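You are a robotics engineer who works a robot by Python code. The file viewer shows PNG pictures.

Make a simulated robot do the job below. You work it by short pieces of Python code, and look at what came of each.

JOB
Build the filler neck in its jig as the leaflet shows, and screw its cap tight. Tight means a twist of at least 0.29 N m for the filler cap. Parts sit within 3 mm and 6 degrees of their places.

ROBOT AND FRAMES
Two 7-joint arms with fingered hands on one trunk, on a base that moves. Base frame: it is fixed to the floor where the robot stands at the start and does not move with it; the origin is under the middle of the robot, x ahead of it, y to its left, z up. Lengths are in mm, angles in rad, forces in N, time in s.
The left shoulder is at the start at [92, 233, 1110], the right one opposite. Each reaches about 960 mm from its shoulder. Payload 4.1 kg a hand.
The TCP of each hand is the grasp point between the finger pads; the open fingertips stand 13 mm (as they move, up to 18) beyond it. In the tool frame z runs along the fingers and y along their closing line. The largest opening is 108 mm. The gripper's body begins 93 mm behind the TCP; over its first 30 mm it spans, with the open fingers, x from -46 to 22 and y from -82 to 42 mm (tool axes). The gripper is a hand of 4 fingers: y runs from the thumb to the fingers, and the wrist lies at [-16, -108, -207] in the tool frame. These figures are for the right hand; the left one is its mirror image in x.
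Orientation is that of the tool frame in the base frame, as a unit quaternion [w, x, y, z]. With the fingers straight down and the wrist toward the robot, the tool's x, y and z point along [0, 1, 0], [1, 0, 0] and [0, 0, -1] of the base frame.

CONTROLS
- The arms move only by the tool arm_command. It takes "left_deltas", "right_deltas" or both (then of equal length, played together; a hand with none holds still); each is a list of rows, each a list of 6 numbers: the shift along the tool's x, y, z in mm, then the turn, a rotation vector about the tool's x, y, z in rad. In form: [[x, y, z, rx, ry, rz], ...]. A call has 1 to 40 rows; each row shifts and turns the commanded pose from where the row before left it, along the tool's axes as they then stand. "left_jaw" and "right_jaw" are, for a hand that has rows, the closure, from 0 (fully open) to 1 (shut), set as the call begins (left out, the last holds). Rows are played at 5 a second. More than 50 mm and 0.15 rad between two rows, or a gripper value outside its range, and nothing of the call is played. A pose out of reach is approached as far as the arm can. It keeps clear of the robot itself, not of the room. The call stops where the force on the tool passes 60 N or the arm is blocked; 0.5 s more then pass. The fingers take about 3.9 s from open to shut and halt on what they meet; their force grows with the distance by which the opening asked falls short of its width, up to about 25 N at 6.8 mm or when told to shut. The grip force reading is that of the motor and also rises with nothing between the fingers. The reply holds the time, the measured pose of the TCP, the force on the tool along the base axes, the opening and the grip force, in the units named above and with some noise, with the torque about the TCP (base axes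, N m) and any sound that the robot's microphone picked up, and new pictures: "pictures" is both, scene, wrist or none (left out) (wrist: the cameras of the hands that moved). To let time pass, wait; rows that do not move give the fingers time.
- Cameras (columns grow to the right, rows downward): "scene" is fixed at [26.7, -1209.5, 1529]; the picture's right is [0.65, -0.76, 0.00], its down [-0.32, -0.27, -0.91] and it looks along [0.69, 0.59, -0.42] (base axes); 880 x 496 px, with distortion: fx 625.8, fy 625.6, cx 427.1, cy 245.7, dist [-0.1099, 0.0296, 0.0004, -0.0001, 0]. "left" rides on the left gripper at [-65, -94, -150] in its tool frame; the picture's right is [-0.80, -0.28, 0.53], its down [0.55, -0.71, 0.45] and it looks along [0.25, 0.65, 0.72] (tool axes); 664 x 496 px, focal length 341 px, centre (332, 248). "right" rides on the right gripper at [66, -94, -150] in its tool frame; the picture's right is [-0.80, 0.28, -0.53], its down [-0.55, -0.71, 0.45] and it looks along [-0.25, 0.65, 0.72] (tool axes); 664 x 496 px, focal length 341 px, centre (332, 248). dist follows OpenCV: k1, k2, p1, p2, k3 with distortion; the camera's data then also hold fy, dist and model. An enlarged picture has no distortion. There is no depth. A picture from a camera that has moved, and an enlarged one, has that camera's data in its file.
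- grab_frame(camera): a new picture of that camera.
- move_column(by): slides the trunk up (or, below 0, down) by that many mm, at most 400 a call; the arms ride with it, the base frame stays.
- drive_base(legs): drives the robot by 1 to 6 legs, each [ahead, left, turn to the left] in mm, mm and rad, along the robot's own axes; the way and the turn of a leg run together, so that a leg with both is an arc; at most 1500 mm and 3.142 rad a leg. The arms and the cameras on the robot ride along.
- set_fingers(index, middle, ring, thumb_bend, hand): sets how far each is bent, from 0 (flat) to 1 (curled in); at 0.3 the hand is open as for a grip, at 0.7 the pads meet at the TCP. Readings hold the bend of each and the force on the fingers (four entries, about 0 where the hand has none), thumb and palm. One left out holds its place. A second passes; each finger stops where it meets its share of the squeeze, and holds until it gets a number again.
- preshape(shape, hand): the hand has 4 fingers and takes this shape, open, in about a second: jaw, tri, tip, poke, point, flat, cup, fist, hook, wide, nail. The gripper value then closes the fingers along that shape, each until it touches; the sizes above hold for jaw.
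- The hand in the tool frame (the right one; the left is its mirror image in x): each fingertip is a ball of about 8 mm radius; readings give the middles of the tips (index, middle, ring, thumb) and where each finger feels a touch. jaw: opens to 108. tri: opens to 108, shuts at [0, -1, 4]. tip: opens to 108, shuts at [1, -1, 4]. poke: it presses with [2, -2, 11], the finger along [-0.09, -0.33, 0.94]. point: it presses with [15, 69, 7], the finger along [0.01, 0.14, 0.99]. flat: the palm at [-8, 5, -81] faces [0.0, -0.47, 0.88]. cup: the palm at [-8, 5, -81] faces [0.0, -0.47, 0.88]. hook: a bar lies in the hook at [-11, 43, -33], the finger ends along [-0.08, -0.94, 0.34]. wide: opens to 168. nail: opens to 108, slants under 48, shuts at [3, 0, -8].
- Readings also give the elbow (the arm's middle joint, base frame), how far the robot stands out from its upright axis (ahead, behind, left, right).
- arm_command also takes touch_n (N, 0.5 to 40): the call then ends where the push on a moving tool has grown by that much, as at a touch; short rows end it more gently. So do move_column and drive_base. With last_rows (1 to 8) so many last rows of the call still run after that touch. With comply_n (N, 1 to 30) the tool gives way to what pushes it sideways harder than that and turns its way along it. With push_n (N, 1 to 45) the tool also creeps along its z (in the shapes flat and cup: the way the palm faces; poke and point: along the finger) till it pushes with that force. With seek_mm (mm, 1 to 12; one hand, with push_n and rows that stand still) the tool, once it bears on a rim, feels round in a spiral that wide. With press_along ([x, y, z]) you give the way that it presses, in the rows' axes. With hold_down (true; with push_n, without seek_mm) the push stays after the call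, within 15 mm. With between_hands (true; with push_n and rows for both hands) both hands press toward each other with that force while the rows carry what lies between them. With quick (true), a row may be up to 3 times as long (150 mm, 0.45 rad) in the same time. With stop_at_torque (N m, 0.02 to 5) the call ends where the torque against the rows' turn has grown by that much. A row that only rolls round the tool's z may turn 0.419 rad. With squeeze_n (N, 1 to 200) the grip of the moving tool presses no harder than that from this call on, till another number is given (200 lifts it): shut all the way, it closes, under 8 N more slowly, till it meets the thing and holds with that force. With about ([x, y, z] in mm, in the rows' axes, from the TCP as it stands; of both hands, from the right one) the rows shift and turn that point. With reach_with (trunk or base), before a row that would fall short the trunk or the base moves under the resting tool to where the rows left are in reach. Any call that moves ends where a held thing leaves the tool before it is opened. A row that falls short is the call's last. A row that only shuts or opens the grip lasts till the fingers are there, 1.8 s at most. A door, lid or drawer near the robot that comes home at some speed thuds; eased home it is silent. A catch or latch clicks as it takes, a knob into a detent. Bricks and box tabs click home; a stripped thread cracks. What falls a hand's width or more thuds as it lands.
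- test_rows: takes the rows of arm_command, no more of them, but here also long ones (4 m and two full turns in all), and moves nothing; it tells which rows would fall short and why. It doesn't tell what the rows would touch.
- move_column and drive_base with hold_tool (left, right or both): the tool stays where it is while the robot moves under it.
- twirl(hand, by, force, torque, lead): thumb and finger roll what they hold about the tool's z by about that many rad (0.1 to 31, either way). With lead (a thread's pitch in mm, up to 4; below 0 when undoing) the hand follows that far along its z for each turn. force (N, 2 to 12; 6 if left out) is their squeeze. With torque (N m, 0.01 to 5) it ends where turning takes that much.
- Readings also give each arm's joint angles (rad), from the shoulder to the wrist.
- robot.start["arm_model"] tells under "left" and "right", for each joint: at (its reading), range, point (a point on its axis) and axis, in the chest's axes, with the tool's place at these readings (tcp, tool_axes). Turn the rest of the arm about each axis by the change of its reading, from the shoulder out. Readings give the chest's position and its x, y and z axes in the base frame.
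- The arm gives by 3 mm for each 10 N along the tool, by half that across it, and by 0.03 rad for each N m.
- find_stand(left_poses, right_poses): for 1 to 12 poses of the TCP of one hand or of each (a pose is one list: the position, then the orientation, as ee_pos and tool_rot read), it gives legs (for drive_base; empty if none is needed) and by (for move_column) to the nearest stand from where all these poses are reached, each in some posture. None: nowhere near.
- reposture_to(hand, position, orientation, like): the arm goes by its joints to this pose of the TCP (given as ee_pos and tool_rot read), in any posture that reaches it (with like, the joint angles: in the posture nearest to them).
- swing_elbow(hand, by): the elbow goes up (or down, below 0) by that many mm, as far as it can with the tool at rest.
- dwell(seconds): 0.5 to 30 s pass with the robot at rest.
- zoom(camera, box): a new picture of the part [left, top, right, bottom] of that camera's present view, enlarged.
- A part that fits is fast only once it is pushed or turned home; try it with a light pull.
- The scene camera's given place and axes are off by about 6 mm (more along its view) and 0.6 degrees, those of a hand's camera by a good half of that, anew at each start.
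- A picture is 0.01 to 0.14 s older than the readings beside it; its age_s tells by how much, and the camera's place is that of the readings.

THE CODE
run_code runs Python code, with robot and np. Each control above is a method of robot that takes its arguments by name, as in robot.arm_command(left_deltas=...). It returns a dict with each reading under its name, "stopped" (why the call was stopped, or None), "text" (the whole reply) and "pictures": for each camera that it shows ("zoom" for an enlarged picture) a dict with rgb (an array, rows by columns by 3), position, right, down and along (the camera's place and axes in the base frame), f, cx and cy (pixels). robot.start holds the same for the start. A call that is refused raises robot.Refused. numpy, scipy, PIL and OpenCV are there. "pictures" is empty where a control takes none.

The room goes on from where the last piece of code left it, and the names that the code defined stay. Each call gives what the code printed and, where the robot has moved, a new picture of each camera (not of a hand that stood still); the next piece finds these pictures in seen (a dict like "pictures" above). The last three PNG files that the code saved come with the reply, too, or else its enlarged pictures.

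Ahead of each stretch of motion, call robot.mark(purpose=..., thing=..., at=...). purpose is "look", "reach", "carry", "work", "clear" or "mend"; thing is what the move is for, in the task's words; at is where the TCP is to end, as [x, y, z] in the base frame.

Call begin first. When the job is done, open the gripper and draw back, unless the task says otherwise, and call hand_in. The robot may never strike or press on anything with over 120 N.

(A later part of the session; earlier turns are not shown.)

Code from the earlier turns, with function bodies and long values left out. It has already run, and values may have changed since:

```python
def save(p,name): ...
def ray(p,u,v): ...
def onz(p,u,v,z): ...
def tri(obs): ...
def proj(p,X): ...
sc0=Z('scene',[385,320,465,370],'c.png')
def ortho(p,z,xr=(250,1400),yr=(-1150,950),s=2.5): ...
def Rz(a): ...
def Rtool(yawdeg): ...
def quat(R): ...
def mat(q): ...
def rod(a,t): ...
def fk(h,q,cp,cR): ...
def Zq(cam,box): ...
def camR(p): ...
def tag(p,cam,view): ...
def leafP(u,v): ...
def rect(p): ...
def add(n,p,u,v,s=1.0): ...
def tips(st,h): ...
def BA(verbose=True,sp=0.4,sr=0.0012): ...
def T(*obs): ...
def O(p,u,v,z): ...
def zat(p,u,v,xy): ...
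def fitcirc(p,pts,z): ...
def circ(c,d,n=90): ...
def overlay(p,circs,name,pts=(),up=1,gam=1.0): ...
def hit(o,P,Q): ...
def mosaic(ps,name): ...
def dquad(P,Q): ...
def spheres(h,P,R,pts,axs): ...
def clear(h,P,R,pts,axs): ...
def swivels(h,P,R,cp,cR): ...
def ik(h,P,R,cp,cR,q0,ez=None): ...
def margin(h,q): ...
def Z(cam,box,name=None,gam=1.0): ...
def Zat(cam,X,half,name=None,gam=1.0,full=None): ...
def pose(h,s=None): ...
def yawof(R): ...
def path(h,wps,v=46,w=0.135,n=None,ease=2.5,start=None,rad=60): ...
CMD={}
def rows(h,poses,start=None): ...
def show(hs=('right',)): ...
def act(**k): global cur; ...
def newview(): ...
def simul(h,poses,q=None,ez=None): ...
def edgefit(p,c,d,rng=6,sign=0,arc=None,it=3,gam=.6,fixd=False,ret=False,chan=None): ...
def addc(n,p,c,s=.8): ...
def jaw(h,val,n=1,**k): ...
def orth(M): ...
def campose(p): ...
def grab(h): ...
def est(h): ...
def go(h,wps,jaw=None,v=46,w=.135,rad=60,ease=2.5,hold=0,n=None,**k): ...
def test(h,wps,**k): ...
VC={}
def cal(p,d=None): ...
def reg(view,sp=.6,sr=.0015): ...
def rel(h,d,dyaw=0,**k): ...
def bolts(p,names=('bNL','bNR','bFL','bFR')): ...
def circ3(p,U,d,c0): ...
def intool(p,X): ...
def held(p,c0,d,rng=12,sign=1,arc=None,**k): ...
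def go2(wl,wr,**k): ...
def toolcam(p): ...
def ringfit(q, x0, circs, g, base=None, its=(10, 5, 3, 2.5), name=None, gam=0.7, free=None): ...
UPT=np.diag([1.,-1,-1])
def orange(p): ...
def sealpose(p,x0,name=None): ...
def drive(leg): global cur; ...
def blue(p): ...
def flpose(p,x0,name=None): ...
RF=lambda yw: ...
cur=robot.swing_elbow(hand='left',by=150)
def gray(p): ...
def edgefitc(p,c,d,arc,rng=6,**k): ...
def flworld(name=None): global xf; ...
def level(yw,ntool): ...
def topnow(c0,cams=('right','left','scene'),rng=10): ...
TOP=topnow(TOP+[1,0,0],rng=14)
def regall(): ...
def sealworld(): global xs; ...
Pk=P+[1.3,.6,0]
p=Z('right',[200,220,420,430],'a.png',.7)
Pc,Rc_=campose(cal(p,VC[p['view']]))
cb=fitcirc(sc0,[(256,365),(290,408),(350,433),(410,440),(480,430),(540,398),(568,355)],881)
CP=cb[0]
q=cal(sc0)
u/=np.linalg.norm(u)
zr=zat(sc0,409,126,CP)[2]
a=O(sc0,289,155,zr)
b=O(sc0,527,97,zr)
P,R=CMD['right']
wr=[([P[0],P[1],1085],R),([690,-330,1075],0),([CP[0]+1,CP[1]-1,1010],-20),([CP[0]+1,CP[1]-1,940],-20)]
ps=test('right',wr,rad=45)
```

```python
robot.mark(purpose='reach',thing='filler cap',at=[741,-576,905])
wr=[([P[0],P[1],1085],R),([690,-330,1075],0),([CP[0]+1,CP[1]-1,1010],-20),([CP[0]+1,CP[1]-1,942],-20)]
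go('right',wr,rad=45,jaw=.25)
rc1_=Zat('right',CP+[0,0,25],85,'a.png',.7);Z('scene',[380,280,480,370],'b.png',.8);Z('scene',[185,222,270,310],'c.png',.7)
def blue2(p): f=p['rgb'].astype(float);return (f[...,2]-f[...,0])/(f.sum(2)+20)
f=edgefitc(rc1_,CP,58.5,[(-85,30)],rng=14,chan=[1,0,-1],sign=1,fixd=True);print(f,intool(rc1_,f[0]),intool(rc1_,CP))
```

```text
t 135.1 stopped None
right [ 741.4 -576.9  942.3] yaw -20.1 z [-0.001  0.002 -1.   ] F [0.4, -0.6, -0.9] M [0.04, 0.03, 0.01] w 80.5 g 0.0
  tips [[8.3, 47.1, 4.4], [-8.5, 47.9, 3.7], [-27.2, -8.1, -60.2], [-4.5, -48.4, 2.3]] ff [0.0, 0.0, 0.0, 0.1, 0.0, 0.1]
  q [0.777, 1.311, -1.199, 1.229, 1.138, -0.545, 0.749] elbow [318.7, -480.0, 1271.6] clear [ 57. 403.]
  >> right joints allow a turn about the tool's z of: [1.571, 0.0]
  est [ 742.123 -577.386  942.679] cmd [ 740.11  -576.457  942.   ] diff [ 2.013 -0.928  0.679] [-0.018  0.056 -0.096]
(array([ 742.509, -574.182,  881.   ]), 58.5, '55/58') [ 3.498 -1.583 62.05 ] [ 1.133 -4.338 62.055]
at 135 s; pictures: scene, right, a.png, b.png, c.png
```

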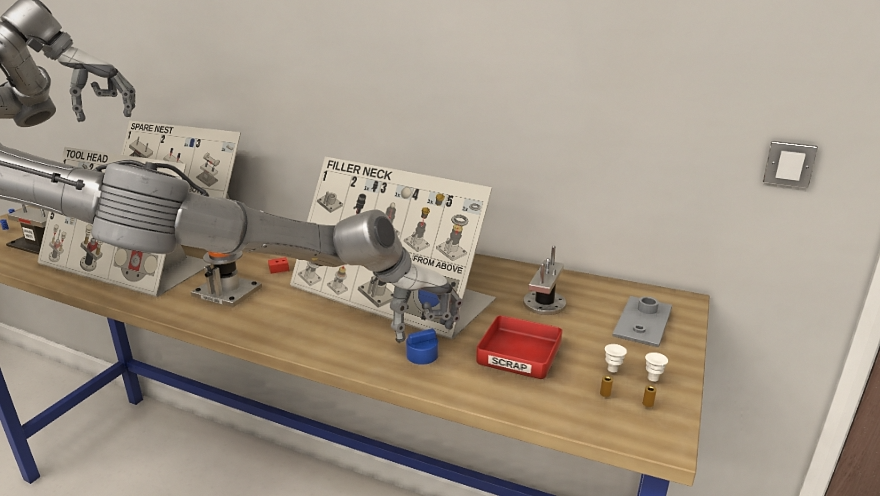

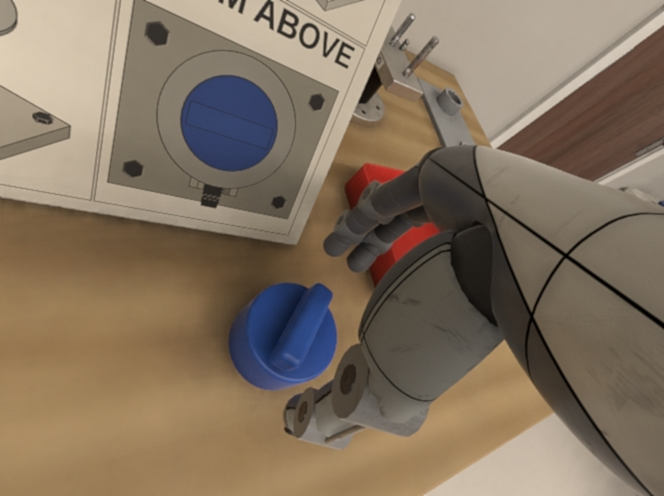

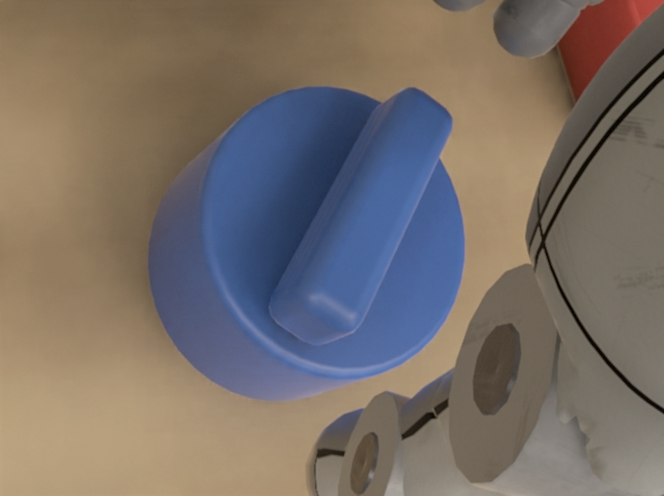

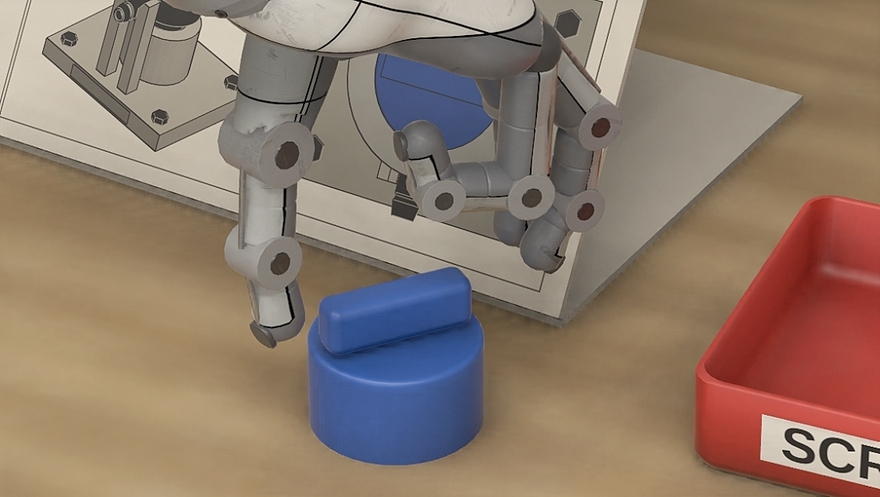

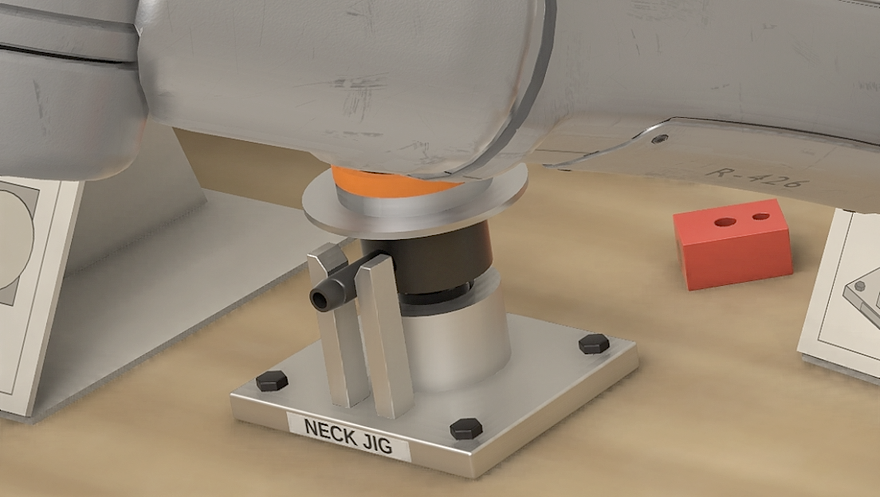

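```python
cq=f[0]
for hh in(30,31,32,33): print(hh,edgefitc(rc1_,cq+[0,0,hh],57.8,[(-150,-88),(80,165)],rng=8,chan=[1,0,-1],sign=1))
rel('right',CMD['right'][1]@[2.5,.5,37.3],v=13,ease=1.5,hold=1,jaw=.32)
BC=[230,225,410,405]
CAPM=[(58.5,0,[(-78,78)],-1),(57.8,31.5,[(85,275)],-1)]
def cappose(p,x0,name=None,free=None):
    x,n=ringfit(toolcam(p),x0,CAPM,blue2(p),UPT,name=name,free=free,its=(12,6,3,2.5));print('t',cur['t'],'cap bottom in tool',x[:3],'tilt',np.degrees(x[3:]),n);return x
cappose(rc1_,[3.5,-1.6,62,0,0],'b.png')
p=Z('right',BC);xc=cappose(p,[.8,-2.3,24.5,0,0],'a.png',free=[0,1])
```

```text
30 (array([ 742.772, -575.031,  911.   ]), 59.19, '70/74')
31 (array([ 742.412, -574.534,  912.   ]), 58.86, '70/74')
32 (array([ 742.057, -574.05 ,  913.   ]), 58.53, '70/74')
33 (array([ 741.703, -573.559,  914.   ]), 58.2, '70/74')
t 136.4 stopped None
right [ 742.  -573.9  904.4] yaw -20.1 z [-0.001  0.002 -1.   ] F [-0.1, -0.3, 0.2] M [0.04, 0.0, 0.01] w 75.2 g 0.0
  tips [[8.6, 45.3, 5.2], [-9.1, 44.0, 4.8], [-27.2, -8.1, -60.2], [-4.8, -44.4, 3.1]] ff [0.0, 0.0, 0.0, 0.0, 0.0, 0.0]
  q [0.74, 1.246, -1.197, 1.159, 1.103, -0.499, 0.756] elbow [323.2, -472.3, 1248.2] clear [ 38. 402.]
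  >> right joints allow a turn about the tool's z of: [1.571, 0.0]
  est [ 740.899 -574.825  904.306] cmd [ 741.434 -574.279  904.7  ] diff [-0.535 -0.546 -0.394] [-0.034  0.056 -0.051]
t 136.4 cap bottom in tool [ 3.738 -2.302 61.034] tilt [ 1.445 -1.424] 147/173
t 136.4 cap bottom in tool [ 0.984 -0.657 24.5  ] tilt [0. 0.] 77/173
at 136 s; pictures: scene, right, b.png, a.png
```

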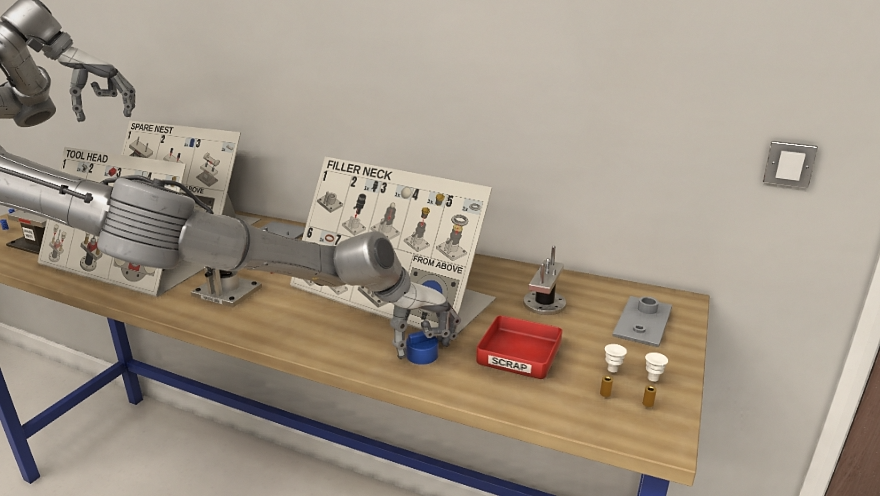

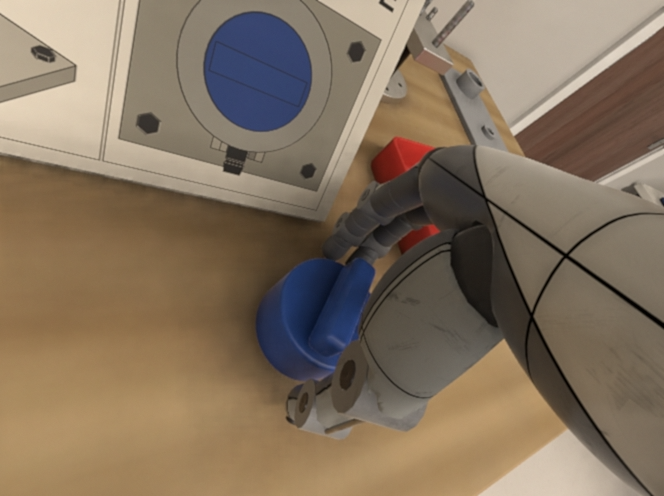

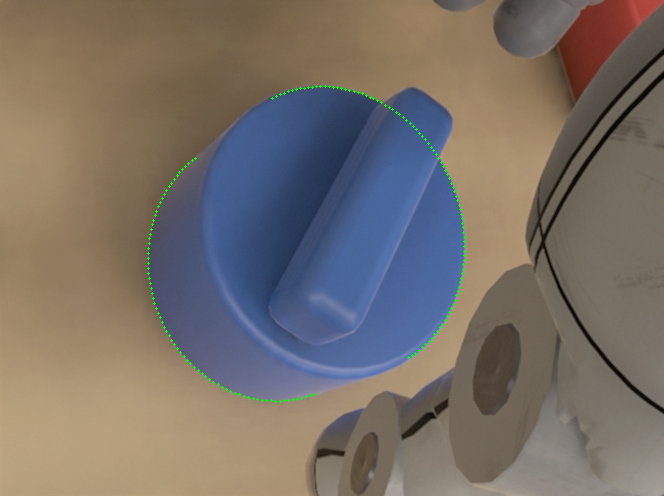

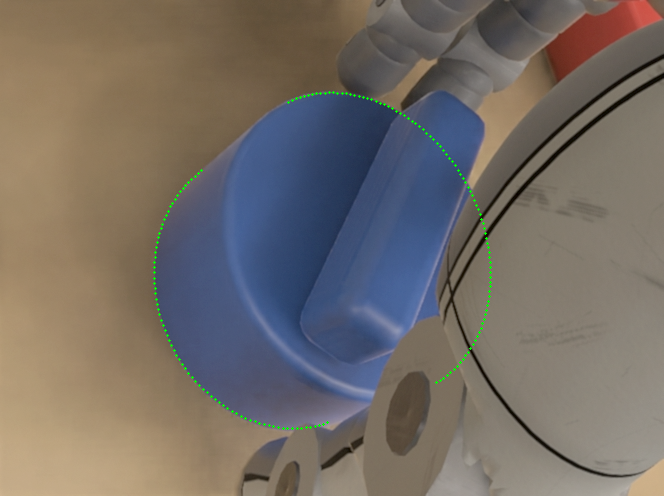

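```python
CAPM=[(58.5,0,[(-78,78)],-1),(58.5,31.6,[(85,275)],-1)]
rel('right',CMD['right'][1]@[.2,1,0],jaw=1,hold=7,squeeze_n=22)
pc0=Z('right',BC);xc=cappose(pc0,[.8,-2,24,0,0],'a.png',free=[0,1]);Z('scene',[380,295,470,370],'b.png',.8)
TOP=topnow(TOP+[-.5,-1,0],cams=('left',),rng=12) if False else TOP
a=Z('left',[480,160,610,275]);bolts(a);reg(a['view'],2,.003);p=Zat('left',TOP-[0,0,30],50,'c.png',.7);f=edgefit(p,TOP+[-.5,-1,0],35.72,sign=1,rng=10);print(f);TOP=f[0]
P,R=CMD['right']
for Y0 in(150,200):
    wr=[([P[0]-5,P[1],990],R),([660,-330,1075],40),([648,-140,1085],Y0-45),([646,-80,1080],Y0),([646,-80,1048],Y0)]
    ps=path('right',wr,start=CMD['right'],rad=45);ps2=[(np.array([646,-80,1015.]),Rtool(y)) for y in np.arange(Y0,-31,-30)]
    print(len(ps),robot.test_rows(right_deltas=rows('right',ps[1::2]+ps2,CMD['right']))['text']);simul('right',ps[::5]+ps[-1:]+ps2)
```

```text
t 138.5 stopped None
right [ 743.  -574.2  903.3] yaw -20.1 z [-0.001  0.002 -1.   ] F [-0.5, -0.7, -0.2] M [-0.01, -0.04, -0.03] w 47.1 g 21.9
  tips [[9.1, 31.2, 4.1], [-9.1, 30.5, 4.3], [-27.1, -7.1, -66.0], [-2.3, -35.4, 2.1]] ff [10.3, 10.6, 0.0, 0.1, 21.2, 0.0]
  q [0.744, 1.237, -1.199, 1.148, 1.105, -0.497, 0.75] elbow [325.7, -471.4, 1248.0] clear [ 35. 399.]
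  >> left_mean force: [-0.16, -0.01, 0.01]
  >> right_mean force: [0.06, 0.11, 0.27]
  >> right_touch: [[9.9, 26.0, 4.3], [-8.0, 26.7, 4.7], -, [-1.6, -29.5, 3.5]]
  >> right joints allow a turn about the tool's z of: [1.571, 0.0]
  est [ 743.247 -574.625  902.524] cmd [ 742.443 -574.433  904.7  ] diff [ 0.804 -0.192 -2.176] [-0.004  0.041 -0.076]
t 138.5 cap bottom in tool [ 0.701 -1.608 24.   ] tilt [0. 0.] 76/173
(array([ 645.559,  -79.423, 1012.169]), 35.73, '120/120')
26 every row is in reach
right fingertips at the last pose, as now bent (base frame): [[678.0, -88.0, 1010.0], [667.0, -104.0, 1010.0], [627.0, -100.0, 1080.0], [615.0, -65.0, 1011.0]]
right [ 742. -574.  920.] e0 m1.14 [ 42. 400.] elb [ 325. -476. 1255.] [ 0.76  1.26 -1.19  1.17  1.13 -0.52  0.74]
right [ 703. -465. 1028.] e0 m0.84 [105. 392.] elb [ 269. -507. 1336.] [ 0.77  1.53 -1.08  1.68  1.35 -0.59  0.36]
right [ 659. -314. 1076.] e0 m0.58 [146. 387.] elb [ 274. -505. 1351.] [ 0.83  1.54 -0.95  1.93  1.75 -0.76 -0.28]
right [ 652. -202. 1082.] e0 m0.66 [159. 376.] elb [ 352. -469. 1312.] [ 0.96  1.29 -0.89  1.85  1.98 -1.12 -0.82]
right [ 647. -117. 1083.] e0 m0.52 [107. 317.] elb [ 438. -396. 1293.] [ 1.12  1.02 -0.95  1.69  2.08 -1.49 -1.27]
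right [ 646.  -80. 1048.] e0 m0.33 [ 77. 266.] elb [ 482. -335. 1285.] [ 1.21  0.84 -1.08  1.56  2.08 -1.68 -1.64]
right [ 646.  -80. 1048.] e0 m0.33 [ 77. 266.] elb [ 482. -335. 1285.] [ 1.21  0.84 -1.08  1.56  2.08 -1.68 -1.64]
right [ 646.  -80. 1015.] e0 m0.36 [ 70. 266.] elb [ 481. -331. 1268.] [ 1.17  0.81 -1.11  1.53  2.03 -1.65 -1.68]
right [ 646.  -80. 1015.] e0 m0.68 [ 59. 312.] elb [ 448. -378. 1266.] [ 1.09  0.94 -1.06  1.69  2.   -1.33 -1.25]
right [ 646.  -80. 1015.] e0 m0.61 [ 65. 348.] elb [ 409. -418. 1261.] [ 0.98  1.06 -1.03  1.91  1.76 -1.02 -0.68]
right [ 646.  -80. 1015.] e0 m0.41 [ 84. 334.] elb [ 377. -438. 1237.] [ 0.85  1.1  -1.    2.1   1.22 -0.9   0.1 ]
right [ 646.  -80. 1015.] e0 m0.31 [107. 328.] elb [ 363. -424. 1179.] [ 0.7   0.99 -0.91  2.2   0.73 -1.17  0.76]
right [ 646.  -80. 1015.] e0 m0.28 [112. 334.] elb [ 380. -389. 1146.] [ 0.7   0.86 -0.94  2.23  0.46 -1.55  1.28]
right [ 646.  -80. 1015.] e0 m0.11 [ 59. 351.] elb [ 424. -353. 1162.] [ 0.84  0.78 -1.09  2.18  0.48 -1.9   1.83]
33 every row is in reach
right fingertips at the last pose, as now bent (base frame): [[678.0, -77.0, 1010.0], [674.0, -95.0, 1010.0], [635.0, -106.0, 1080.0], [611.0, -77.0, 1011.0]]
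right [ 742. -574.  920.] e0 m1.14 [ 42. 400.] elb [ 325. -475. 1255.] [ 0.76  1.26 -1.19  1.17  1.13 -0.52  0.74]
right [ 703. -467. 1027.] e0 m0.84 [104. 392.] elb [ 269. -507. 1335.] [ 0.77  1.52 -1.08  1.67  1.35 -0.59  0.37]
right [ 660. -324. 1075.] e0 m0.60 [146. 389.] elb [ 271. -506. 1352.] [ 0.82  1.55 -0.95  1.92  1.75 -0.76 -0.28]
right [ 656. -261. 1079.] e0 m0.76 [160. 389.] elb [ 333. -480. 1319.] [ 0.92  1.35 -0.87  1.75  2.05 -1.16 -0.95]
right [ 652. -198. 1082.] e0 m0.48 [180. 342.] elb [ 408. -427. 1309.] [ 1.1   1.13 -0.96  1.61  2.14 -1.53 -1.41]
right [ 648. -137. 1085.] e0 m0.21 [145. 273.] elb [ 472. -356. 1318.] [ 1.27  0.93 -1.11  1.54  2.14 -1.8  -1.82]
right [ 646.  -86. 1078.] e0 m0.00 [102. 244.] elb [ 509. -288. 1317.] [ 1.35  0.74 -1.2   1.55  2.01 -2.01 -2.23]
right [ 646.  -80. 1048.] e0 m0.01 [ 84. 244.] elb [ 512. -279. 1300.] [ 1.32  0.7  -1.23  1.55  1.94 -1.99 -2.3 ]
right [ 646.  -80. 1015.] e0 m0.05 [ 74. 244.] elb [ 511. -275. 1282.] [ 1.28  0.68 -1.26  1.52  1.88 -1.96 -2.33]
right [ 646.  -80. 1015.] e0 m0.21 [ 84. 248.] elb [ 498. -303. 1277.] [ 1.24  0.74 -1.18  1.49  2.01 -1.79 -1.95]
right [ 646.  -80. 1015.] e0 m0.48 [ 65. 279.] elb [ 473. -347. 1274.] [ 1.17  0.86 -1.12  1.57  2.06 -1.53 -1.55]
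right [ 646.  -80. 1015.] e0 m0.76 [ 59. 330.] elb [ 437. -393. 1275.] [ 1.09  1.   -1.1   1.75  1.97 -1.19 -1.09]
right [ 646.  -80. 1015.] e0 m0.53 [ 70. 344.] elb [ 400. -428. 1270.] [ 0.99  1.1  -1.09  1.98  1.63 -0.9  -0.44]
right [ 646.  -80. 1015.] e0 m0.37 [ 91. 331.] elb [ 375. -441. 1244.] [ 0.87  1.12 -1.08  2.15  1.03 -0.88  0.4 ]
right [ 646.  -80. 1015.] e0 m0.29 [112. 329.] elb [ 372. -422. 1189.] [ 0.74  1.   -1.    2.23  0.62 -1.23  1.01]
right [ 646.  -80. 1015.] e0 m0.29 [ 94. 339.] elb [ 399. -383. 1164.] [ 0.78  0.86 -1.05  2.23  0.46 -1.65  1.5 ]
at 138 s; pictures: scene, right, a.png, b.png, c.png
```

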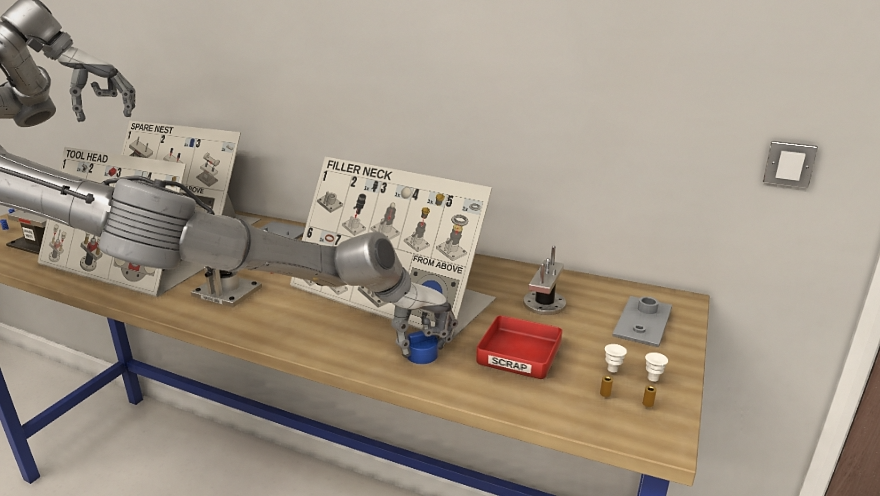

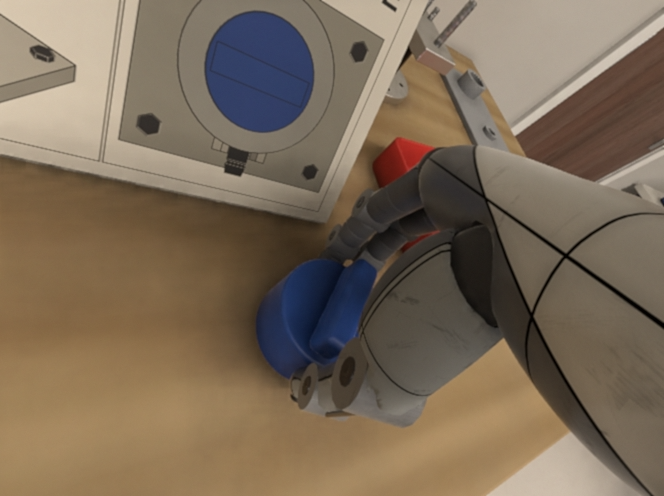

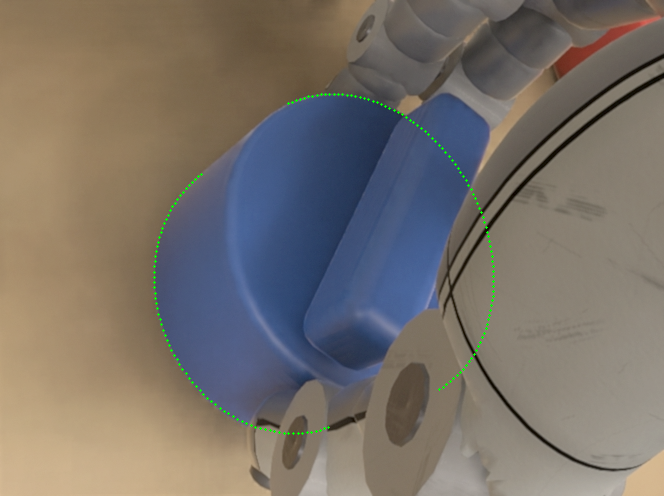

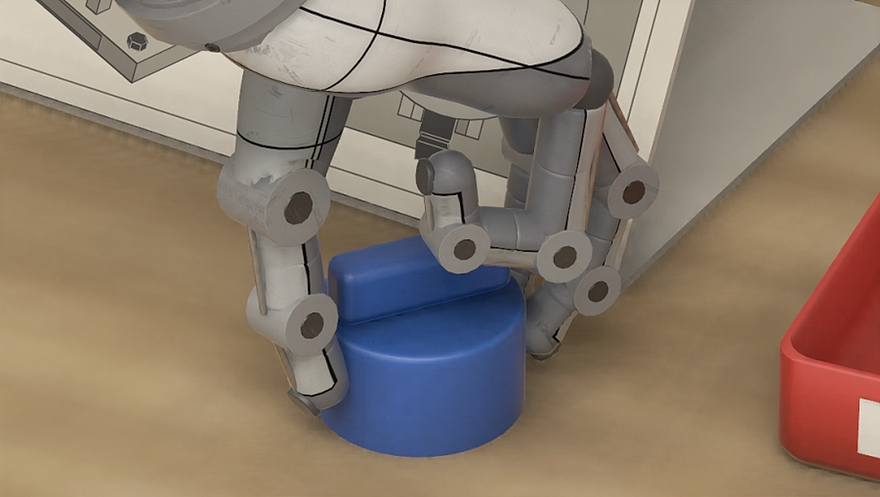

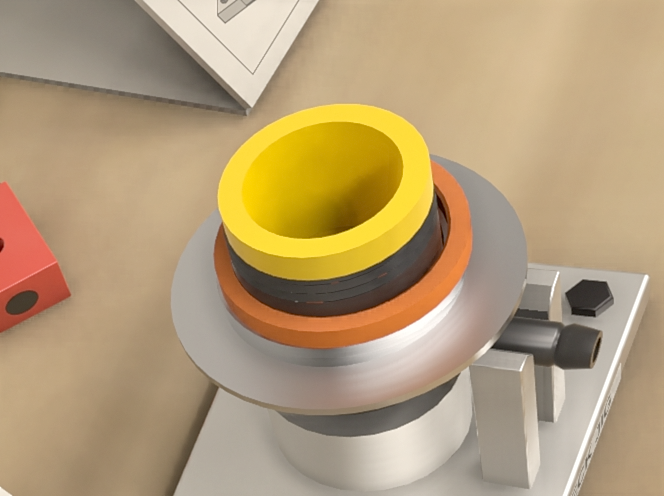

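```python
robot.mark(purpose='carry',thing='filler cap',at=[644,-79,1012])
Y0=170;OC=np.array([.9,-2.0,0]);tg=TOP-Rtool(Y0)@OC
wr=[([P[0]-5,P[1],990],R),([660,-330,1075],45),([648,-140,1085],Y0-45),([tg[0],tg[1],1080],Y0),([tg[0],tg[1],1046],Y0)]
go('right',wr,rad=45,hold=1)
pc1=Z('right',BC);xc=cappose(pc1,xc,'a.png',free=[0,1])
Zat('left',TOP,60,'b.png',.7);Z('scene',[175,195,275,305],'c.png',.7)
```

```text
t 145.7 stopped None
right [ 644.9  -77.6 1045.7] yaw 170.0 z [ 0.     0.003 -1.   ] F [0.0, 0.3, 0.2] M [0.0, -0.03, 0.03] w 45.4 g 21.5
  tips [[9.1, 31.2, 4.1], [-8.9, 30.4, 4.8], [-27.1, -4.3, -70.9], [-2.3, -35.4, 2.1]] ff [10.2, 12.2, 0.0, 0.0, 21.8, 0.1]
  q [1.319, 0.792, -1.227, 1.534, 2.098, -1.773, -1.929] elbow [499.8, -309.1, 1308.1] clear [ 88. 251.]
  >> right_touch: [[9.1, 26.0, 3.1], [-8.0, 26.5, 4.3], -, [-2.0, -30.3, 2.8]]
  >> right joints allow a turn about the tool's z of: [4.363, -1.396]
  est [ 644.155  -77.443 1045.967] cmd [ 643.746  -78.189 1046.   ] diff [ 0.409  0.746 -0.033] [ 0.198 -0.006  0.115]
t 145.7 cap bottom in tool [ 0.742 -1.651 24.   ] tilt [0. 0.] 65/173
at 146 s; pictures: scene, right, a.png, b.png, c.png
```

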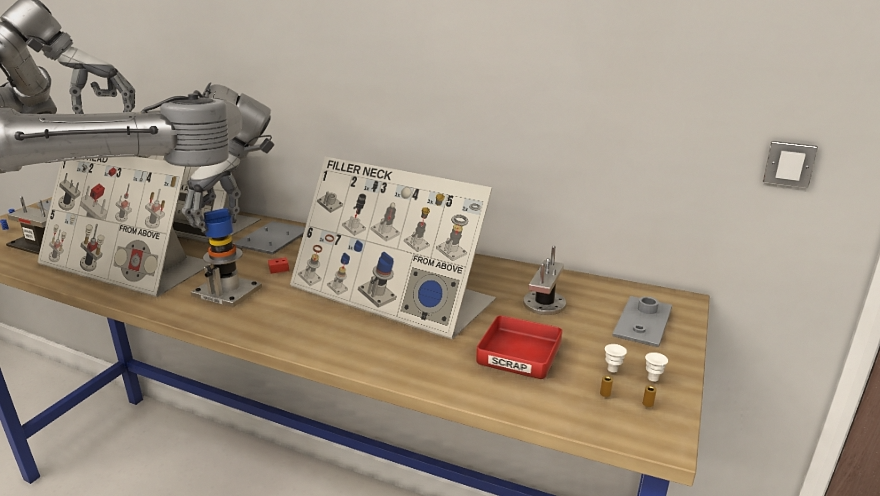

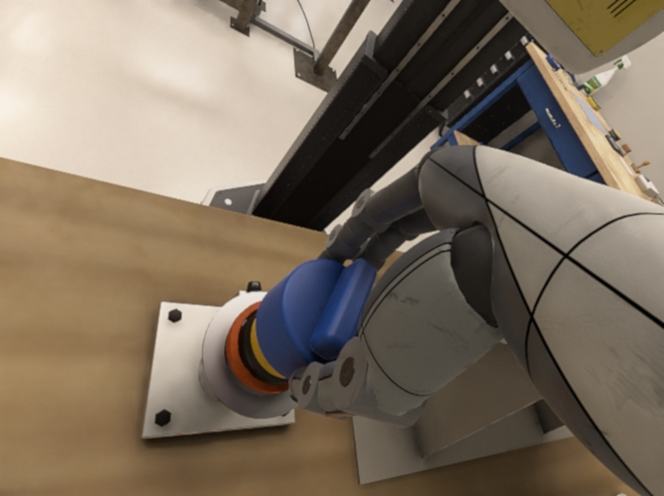

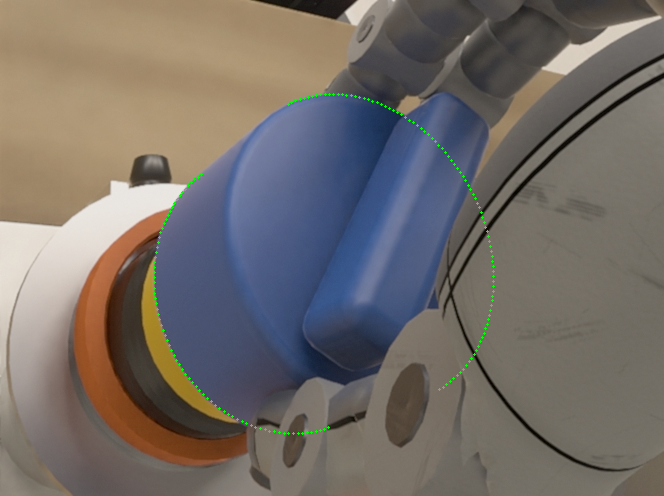

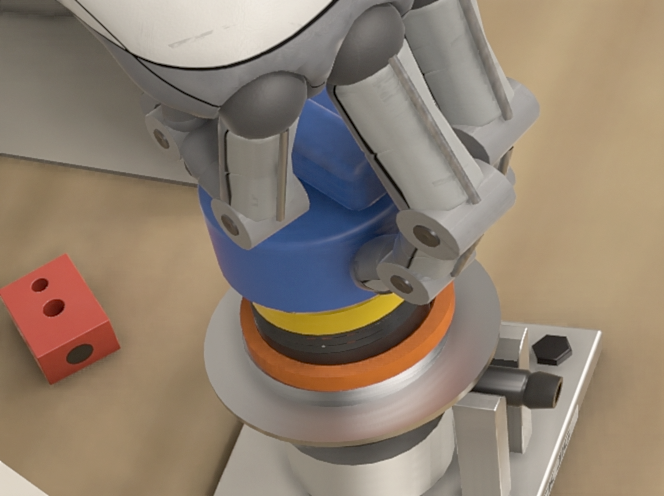

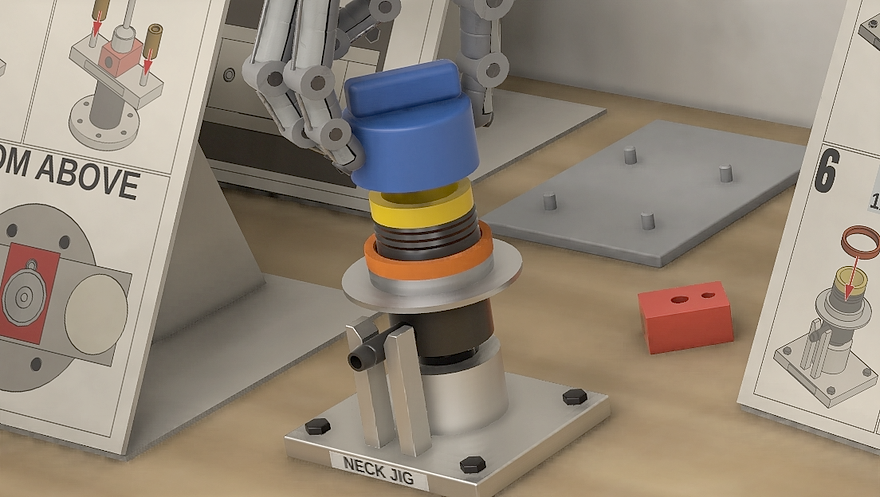

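```python
def rimtri(c0,d,views,**k):
    ob=[]
    for p,arc in views:
        f=edgefitc(p,c0,d,arc,fixd=True,**k);print('  ',p['cam'],f);ob.append((cal(p),*proj(cal(p),f[0])[0]))
    return tri(ob)
def capworld():
    regall();pr_=Z('right',[200,235,400,425]);pl_=Zat('left',TOP,50);ps_=Z('scene',[185,203,260,262])
    Pc,Rc_=campose(cal(pr_,VC[pr_['view']]));c0=Pc+Rc_@xc[:3]
    X=rimtri(c0,58.5,[(pr_,[(-45,70)]),(pl_,[(-75,-5)]),(ps_,[(-75,85)])],rng=10,chan=[1,0,-1],sign=1);print('cap',X,'in tool',intool(pr_,X[0]))
    Y=rimtri(TOP-[0,0,10.3],47,[(pr_,[(-45,45)]),(pl_,[(-60,10)]),(ps_,[(-80,80)])],rng=6,chan=[0,1,0],sign=-1);print('strainer',Y,'off',X[0]-Y[0])
    for p,nm in((pr_,'a'),(pl_,'b'),(ps_,'c')): overlay(p,[(X[0],58.5),(X[0]+[0,0,31.6],58.5),(Y[0],47)],nm+'.png',gam=.7)
    return X[0],Y[0]
cX,cY=capworld()
```

```text
('R47', array([-0.81, -0.4 ,  0.88]), array([0.  , 0.  , 0.04]), 0.3)
('L47', array([ 1.04, -0.2 ,  0.17]), array([-0.02,  0.01, -0.04]), 0.6)
   right (array([ 644.444,  -78.711, 1021.342]), 58.5, '42/58')
   left (array([ 646.112,  -79.626, 1021.342]), 58.5, '35/35')
   scene (array([ 647.297,  -75.701, 1021.342]), 58.5, '80/80')
cap (array([ 645.298,  -79.102, 1022.768]), [0.3, 0.3, 0.2]) in tool [ 0.884 -2.822 22.573]
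   right (array([ 645.221,  -79.315, 1001.869]), 47.0, '45/45')
   left (array([ 645.795,  -79.239, 1001.869]), 47.0, '35/35')
   scene (array([ 645.909,  -79.189, 1001.869]), 47.0, '80/80')
strainer (array([ 645.604,  -79.346, 1002.039]), [0.3, 0.2, 0.2]) off [-0.306  0.244 20.728]
at 146 s; pictures: a.png, b.png, c.png
```

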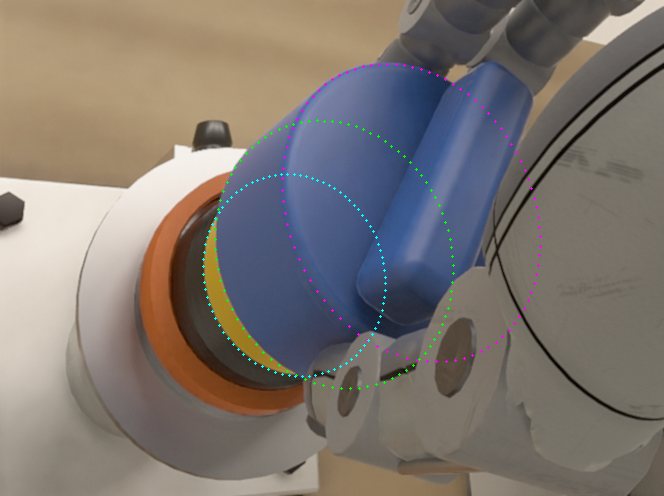

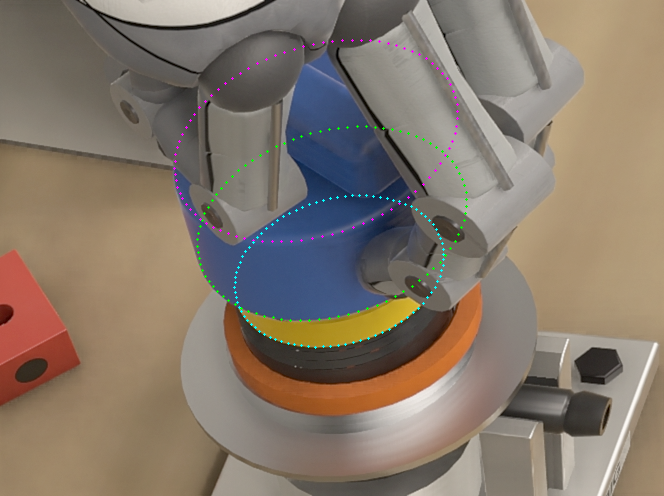

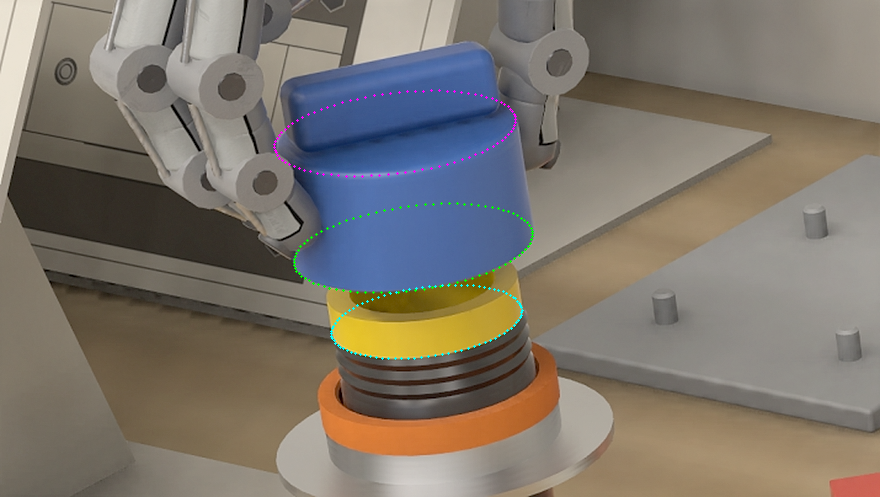

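```python
OC=np.array([.88,-2.8,22.6])
P,R=CMD['right'];Pk=P+[.2,-.3,0]
go('right',[(Pk+[0,0,-2],R),(Pk+[0,0,-39],R)],v=3,rad=.5,ease=1.5,touch_n=4)
if cur['stopped']: CMD['right']=(np.array([Pk[0],Pk[1],CMD['right'][0][2]]),R)
def capnow(save=True):
    regall();pr_=Z('right',[190,225,410,430]);pl_=Zat('left',TOP-[0,0,15],55);ps_=Z('scene',[185,208,265,275])
    Pc,Rc_=campose(cal(pr_,VC[pr_['view']]));c0=Pc+Rc_@OC;print('by hand pose',c0,'yaw',yawof(Rc_))
    for p,nm in((pr_,'a'),(pl_,'b'),(ps_,'c')): overlay(p,[(c0,58.5),(c0+[0,0,31.6],58.5)],nm+'.png',gam=.7)
    return c0,pr_,pl_,ps_
c0,pr_,pl_,ps_=capnow()
```

```text
t 148.8 stopped stopped in row 13 (right hand): the force on the tool changed by as much as was asked; the commanded pose now lies on the row's line, as far along as the tool got
right [ 644.4  -78.5 1016.5] yaw 170.0 z [ 0.     0.003 -1.   ] F [-0.8, 0.5, 0.2] M [-0.02, 0.0, -0.01] w 45.5 g 22.5
  tips [[9.4, 29.0, 3.6], [-8.9, 30.4, 4.8], [-27.1, -4.3, -70.9], [-2.3, -35.4, 2.1]] ff [10.1, 12.7, 0.1, 0.0, 21.8, 0.1]
  q [1.276, 0.77, -1.236, 1.515, 2.053, -1.752, -1.953] elbow [496.2, -306.9, 1292.1] clear [ 82. 252.]
  >> right_touch: [[7.7, 25.9, 4.3], [-8.5, 25.5, 3.8], -, [-1.1, -29.9, 2.9]]
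  >> right joints allow a turn about the tool's z of: [4.363, -1.396]
  >> stopped in row 13 (right hand): the force on the tool changed by as much as was asked; the commanded pose now lies on the row's line, as far along as the tool got
  est [ 643.575  -78.033 1016.288] cmd [ 643.575  -78.033 1016.288] diff [0. 0. 0.] [0. 0. 0.]
('R48', array([-1.16, -0.34, -0.21]), array([ 0.  , -0.03,  0.03]), 0.2)
('L48', array([ 1.12, -0.27,  0.29]), array([-0.02,  0.01, -0.04]), 0.7)
by hand pose [645.38  -80.127 993.088] yaw 170.13175784785068
at 149 s; pictures: scene, right, a.png, b.png, c.png
```

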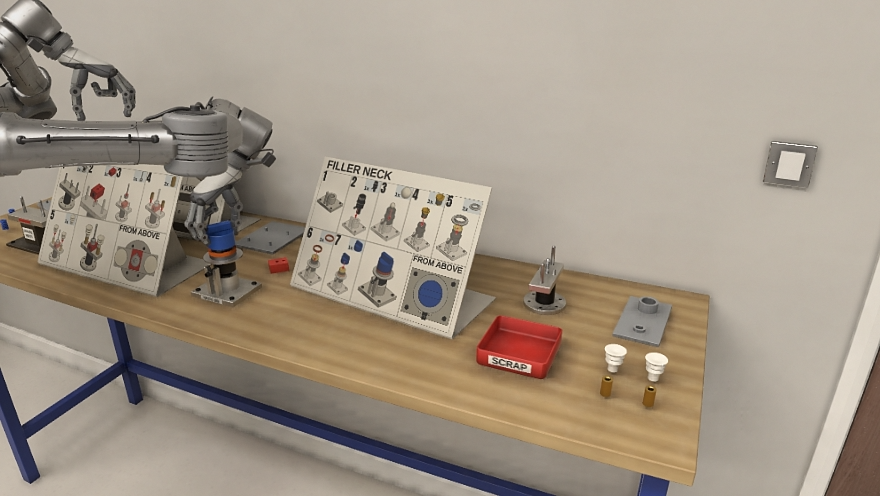

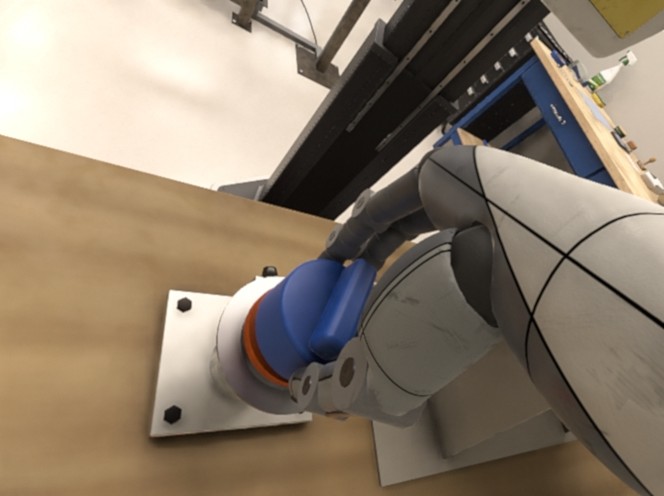

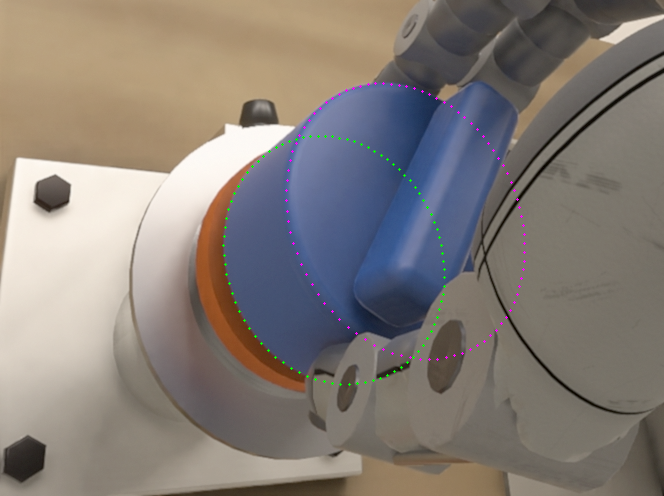

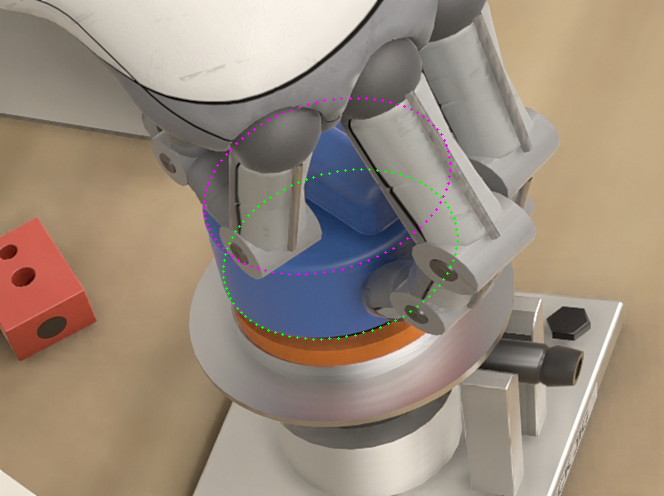

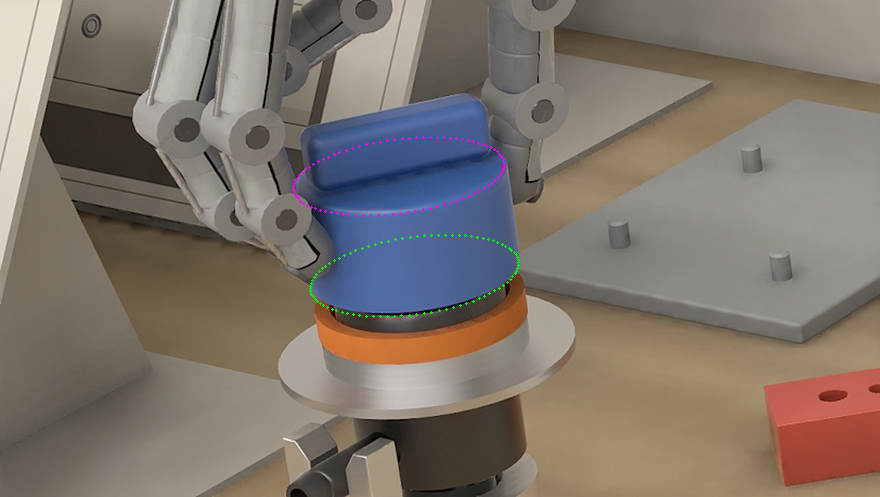

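```python
robot.mark(purpose='work',thing='filler cap (screw clockwise)',at=[646,-79,1010])
AX=CMD['right'][0]+CMD['right'][1]@[OC[0],OC[1],0];TURN=0
def screw(deg,step=.13,tq=.2,push=4,hold=0,**k):
    global TURN
    n=int(np.ceil(np.radians(deg)/step));y0=yawof(pose('right')[1])
    if tq: k['stop_at_torque']=tq
    if push: k['push_n']=push
    act(right_deltas=[[0,0,0,0,0,float(np.radians(deg)/n)]]*n+[[0]*6]*hold,about=[float(OC[0]),float(OC[1]),0],**k);newview()
    e=est('right');TURN+=(y0-yawof(e[1])+90)%360-90;print('turned in all',TURN,'axis',e[0]+e[1]@[OC[0],OC[1],0]);CMD['right']=e
screw(65,step=.11)
c0,pr_,pl_,ps_=capnow()
```

```text
t 151.5 stopped None
right [ 647.7  -76.3 1014. ] yaw 105.1 z [ 0.006  0.001 -1.   ] F [0.3, -1.0, 2.6] M [-0.03, 0.04, 0.02] w 45.6 g 22.5
  tips [[9.4, 29.0, 3.6], [-8.9, 30.4, 4.8], [-27.1, -4.3, -70.9], [-3.6, -36.4, 2.5]] ff [10.0, 12.1, 0.0, 0.0, 22.1, 0.0]
  q [1.126, 1.037, -1.161, 1.805, 1.972, -1.087, -1.009] elbow [429.5, -399.3, 1289.8] clear [ 55. 341.]
  >> right_touch: [[8.1, 26.1, 4.0], [-7.7, 25.1, 4.7], -, [-1.9, -30.0, 2.9]]
  >> right joints allow a turn about the tool's z of: [3.316, -2.443]
turned in all 64.97770534565558 axis [ 647.199  -79.528 1014.924]
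('R49', array([-0.65, -0.22, -0.13]), array([ 0.01, -0.03,  0.  ]), 0.1)
('L49', array([-0.16,  0.03,  0.87]), array([-0.04, -0.1 , -0.03]), 0.6)
by hand pose [646.211 -80.087 993.058] yaw 105.0433032265813
at 152 s; pictures: scene, right, a.png, b.png, c.png
```

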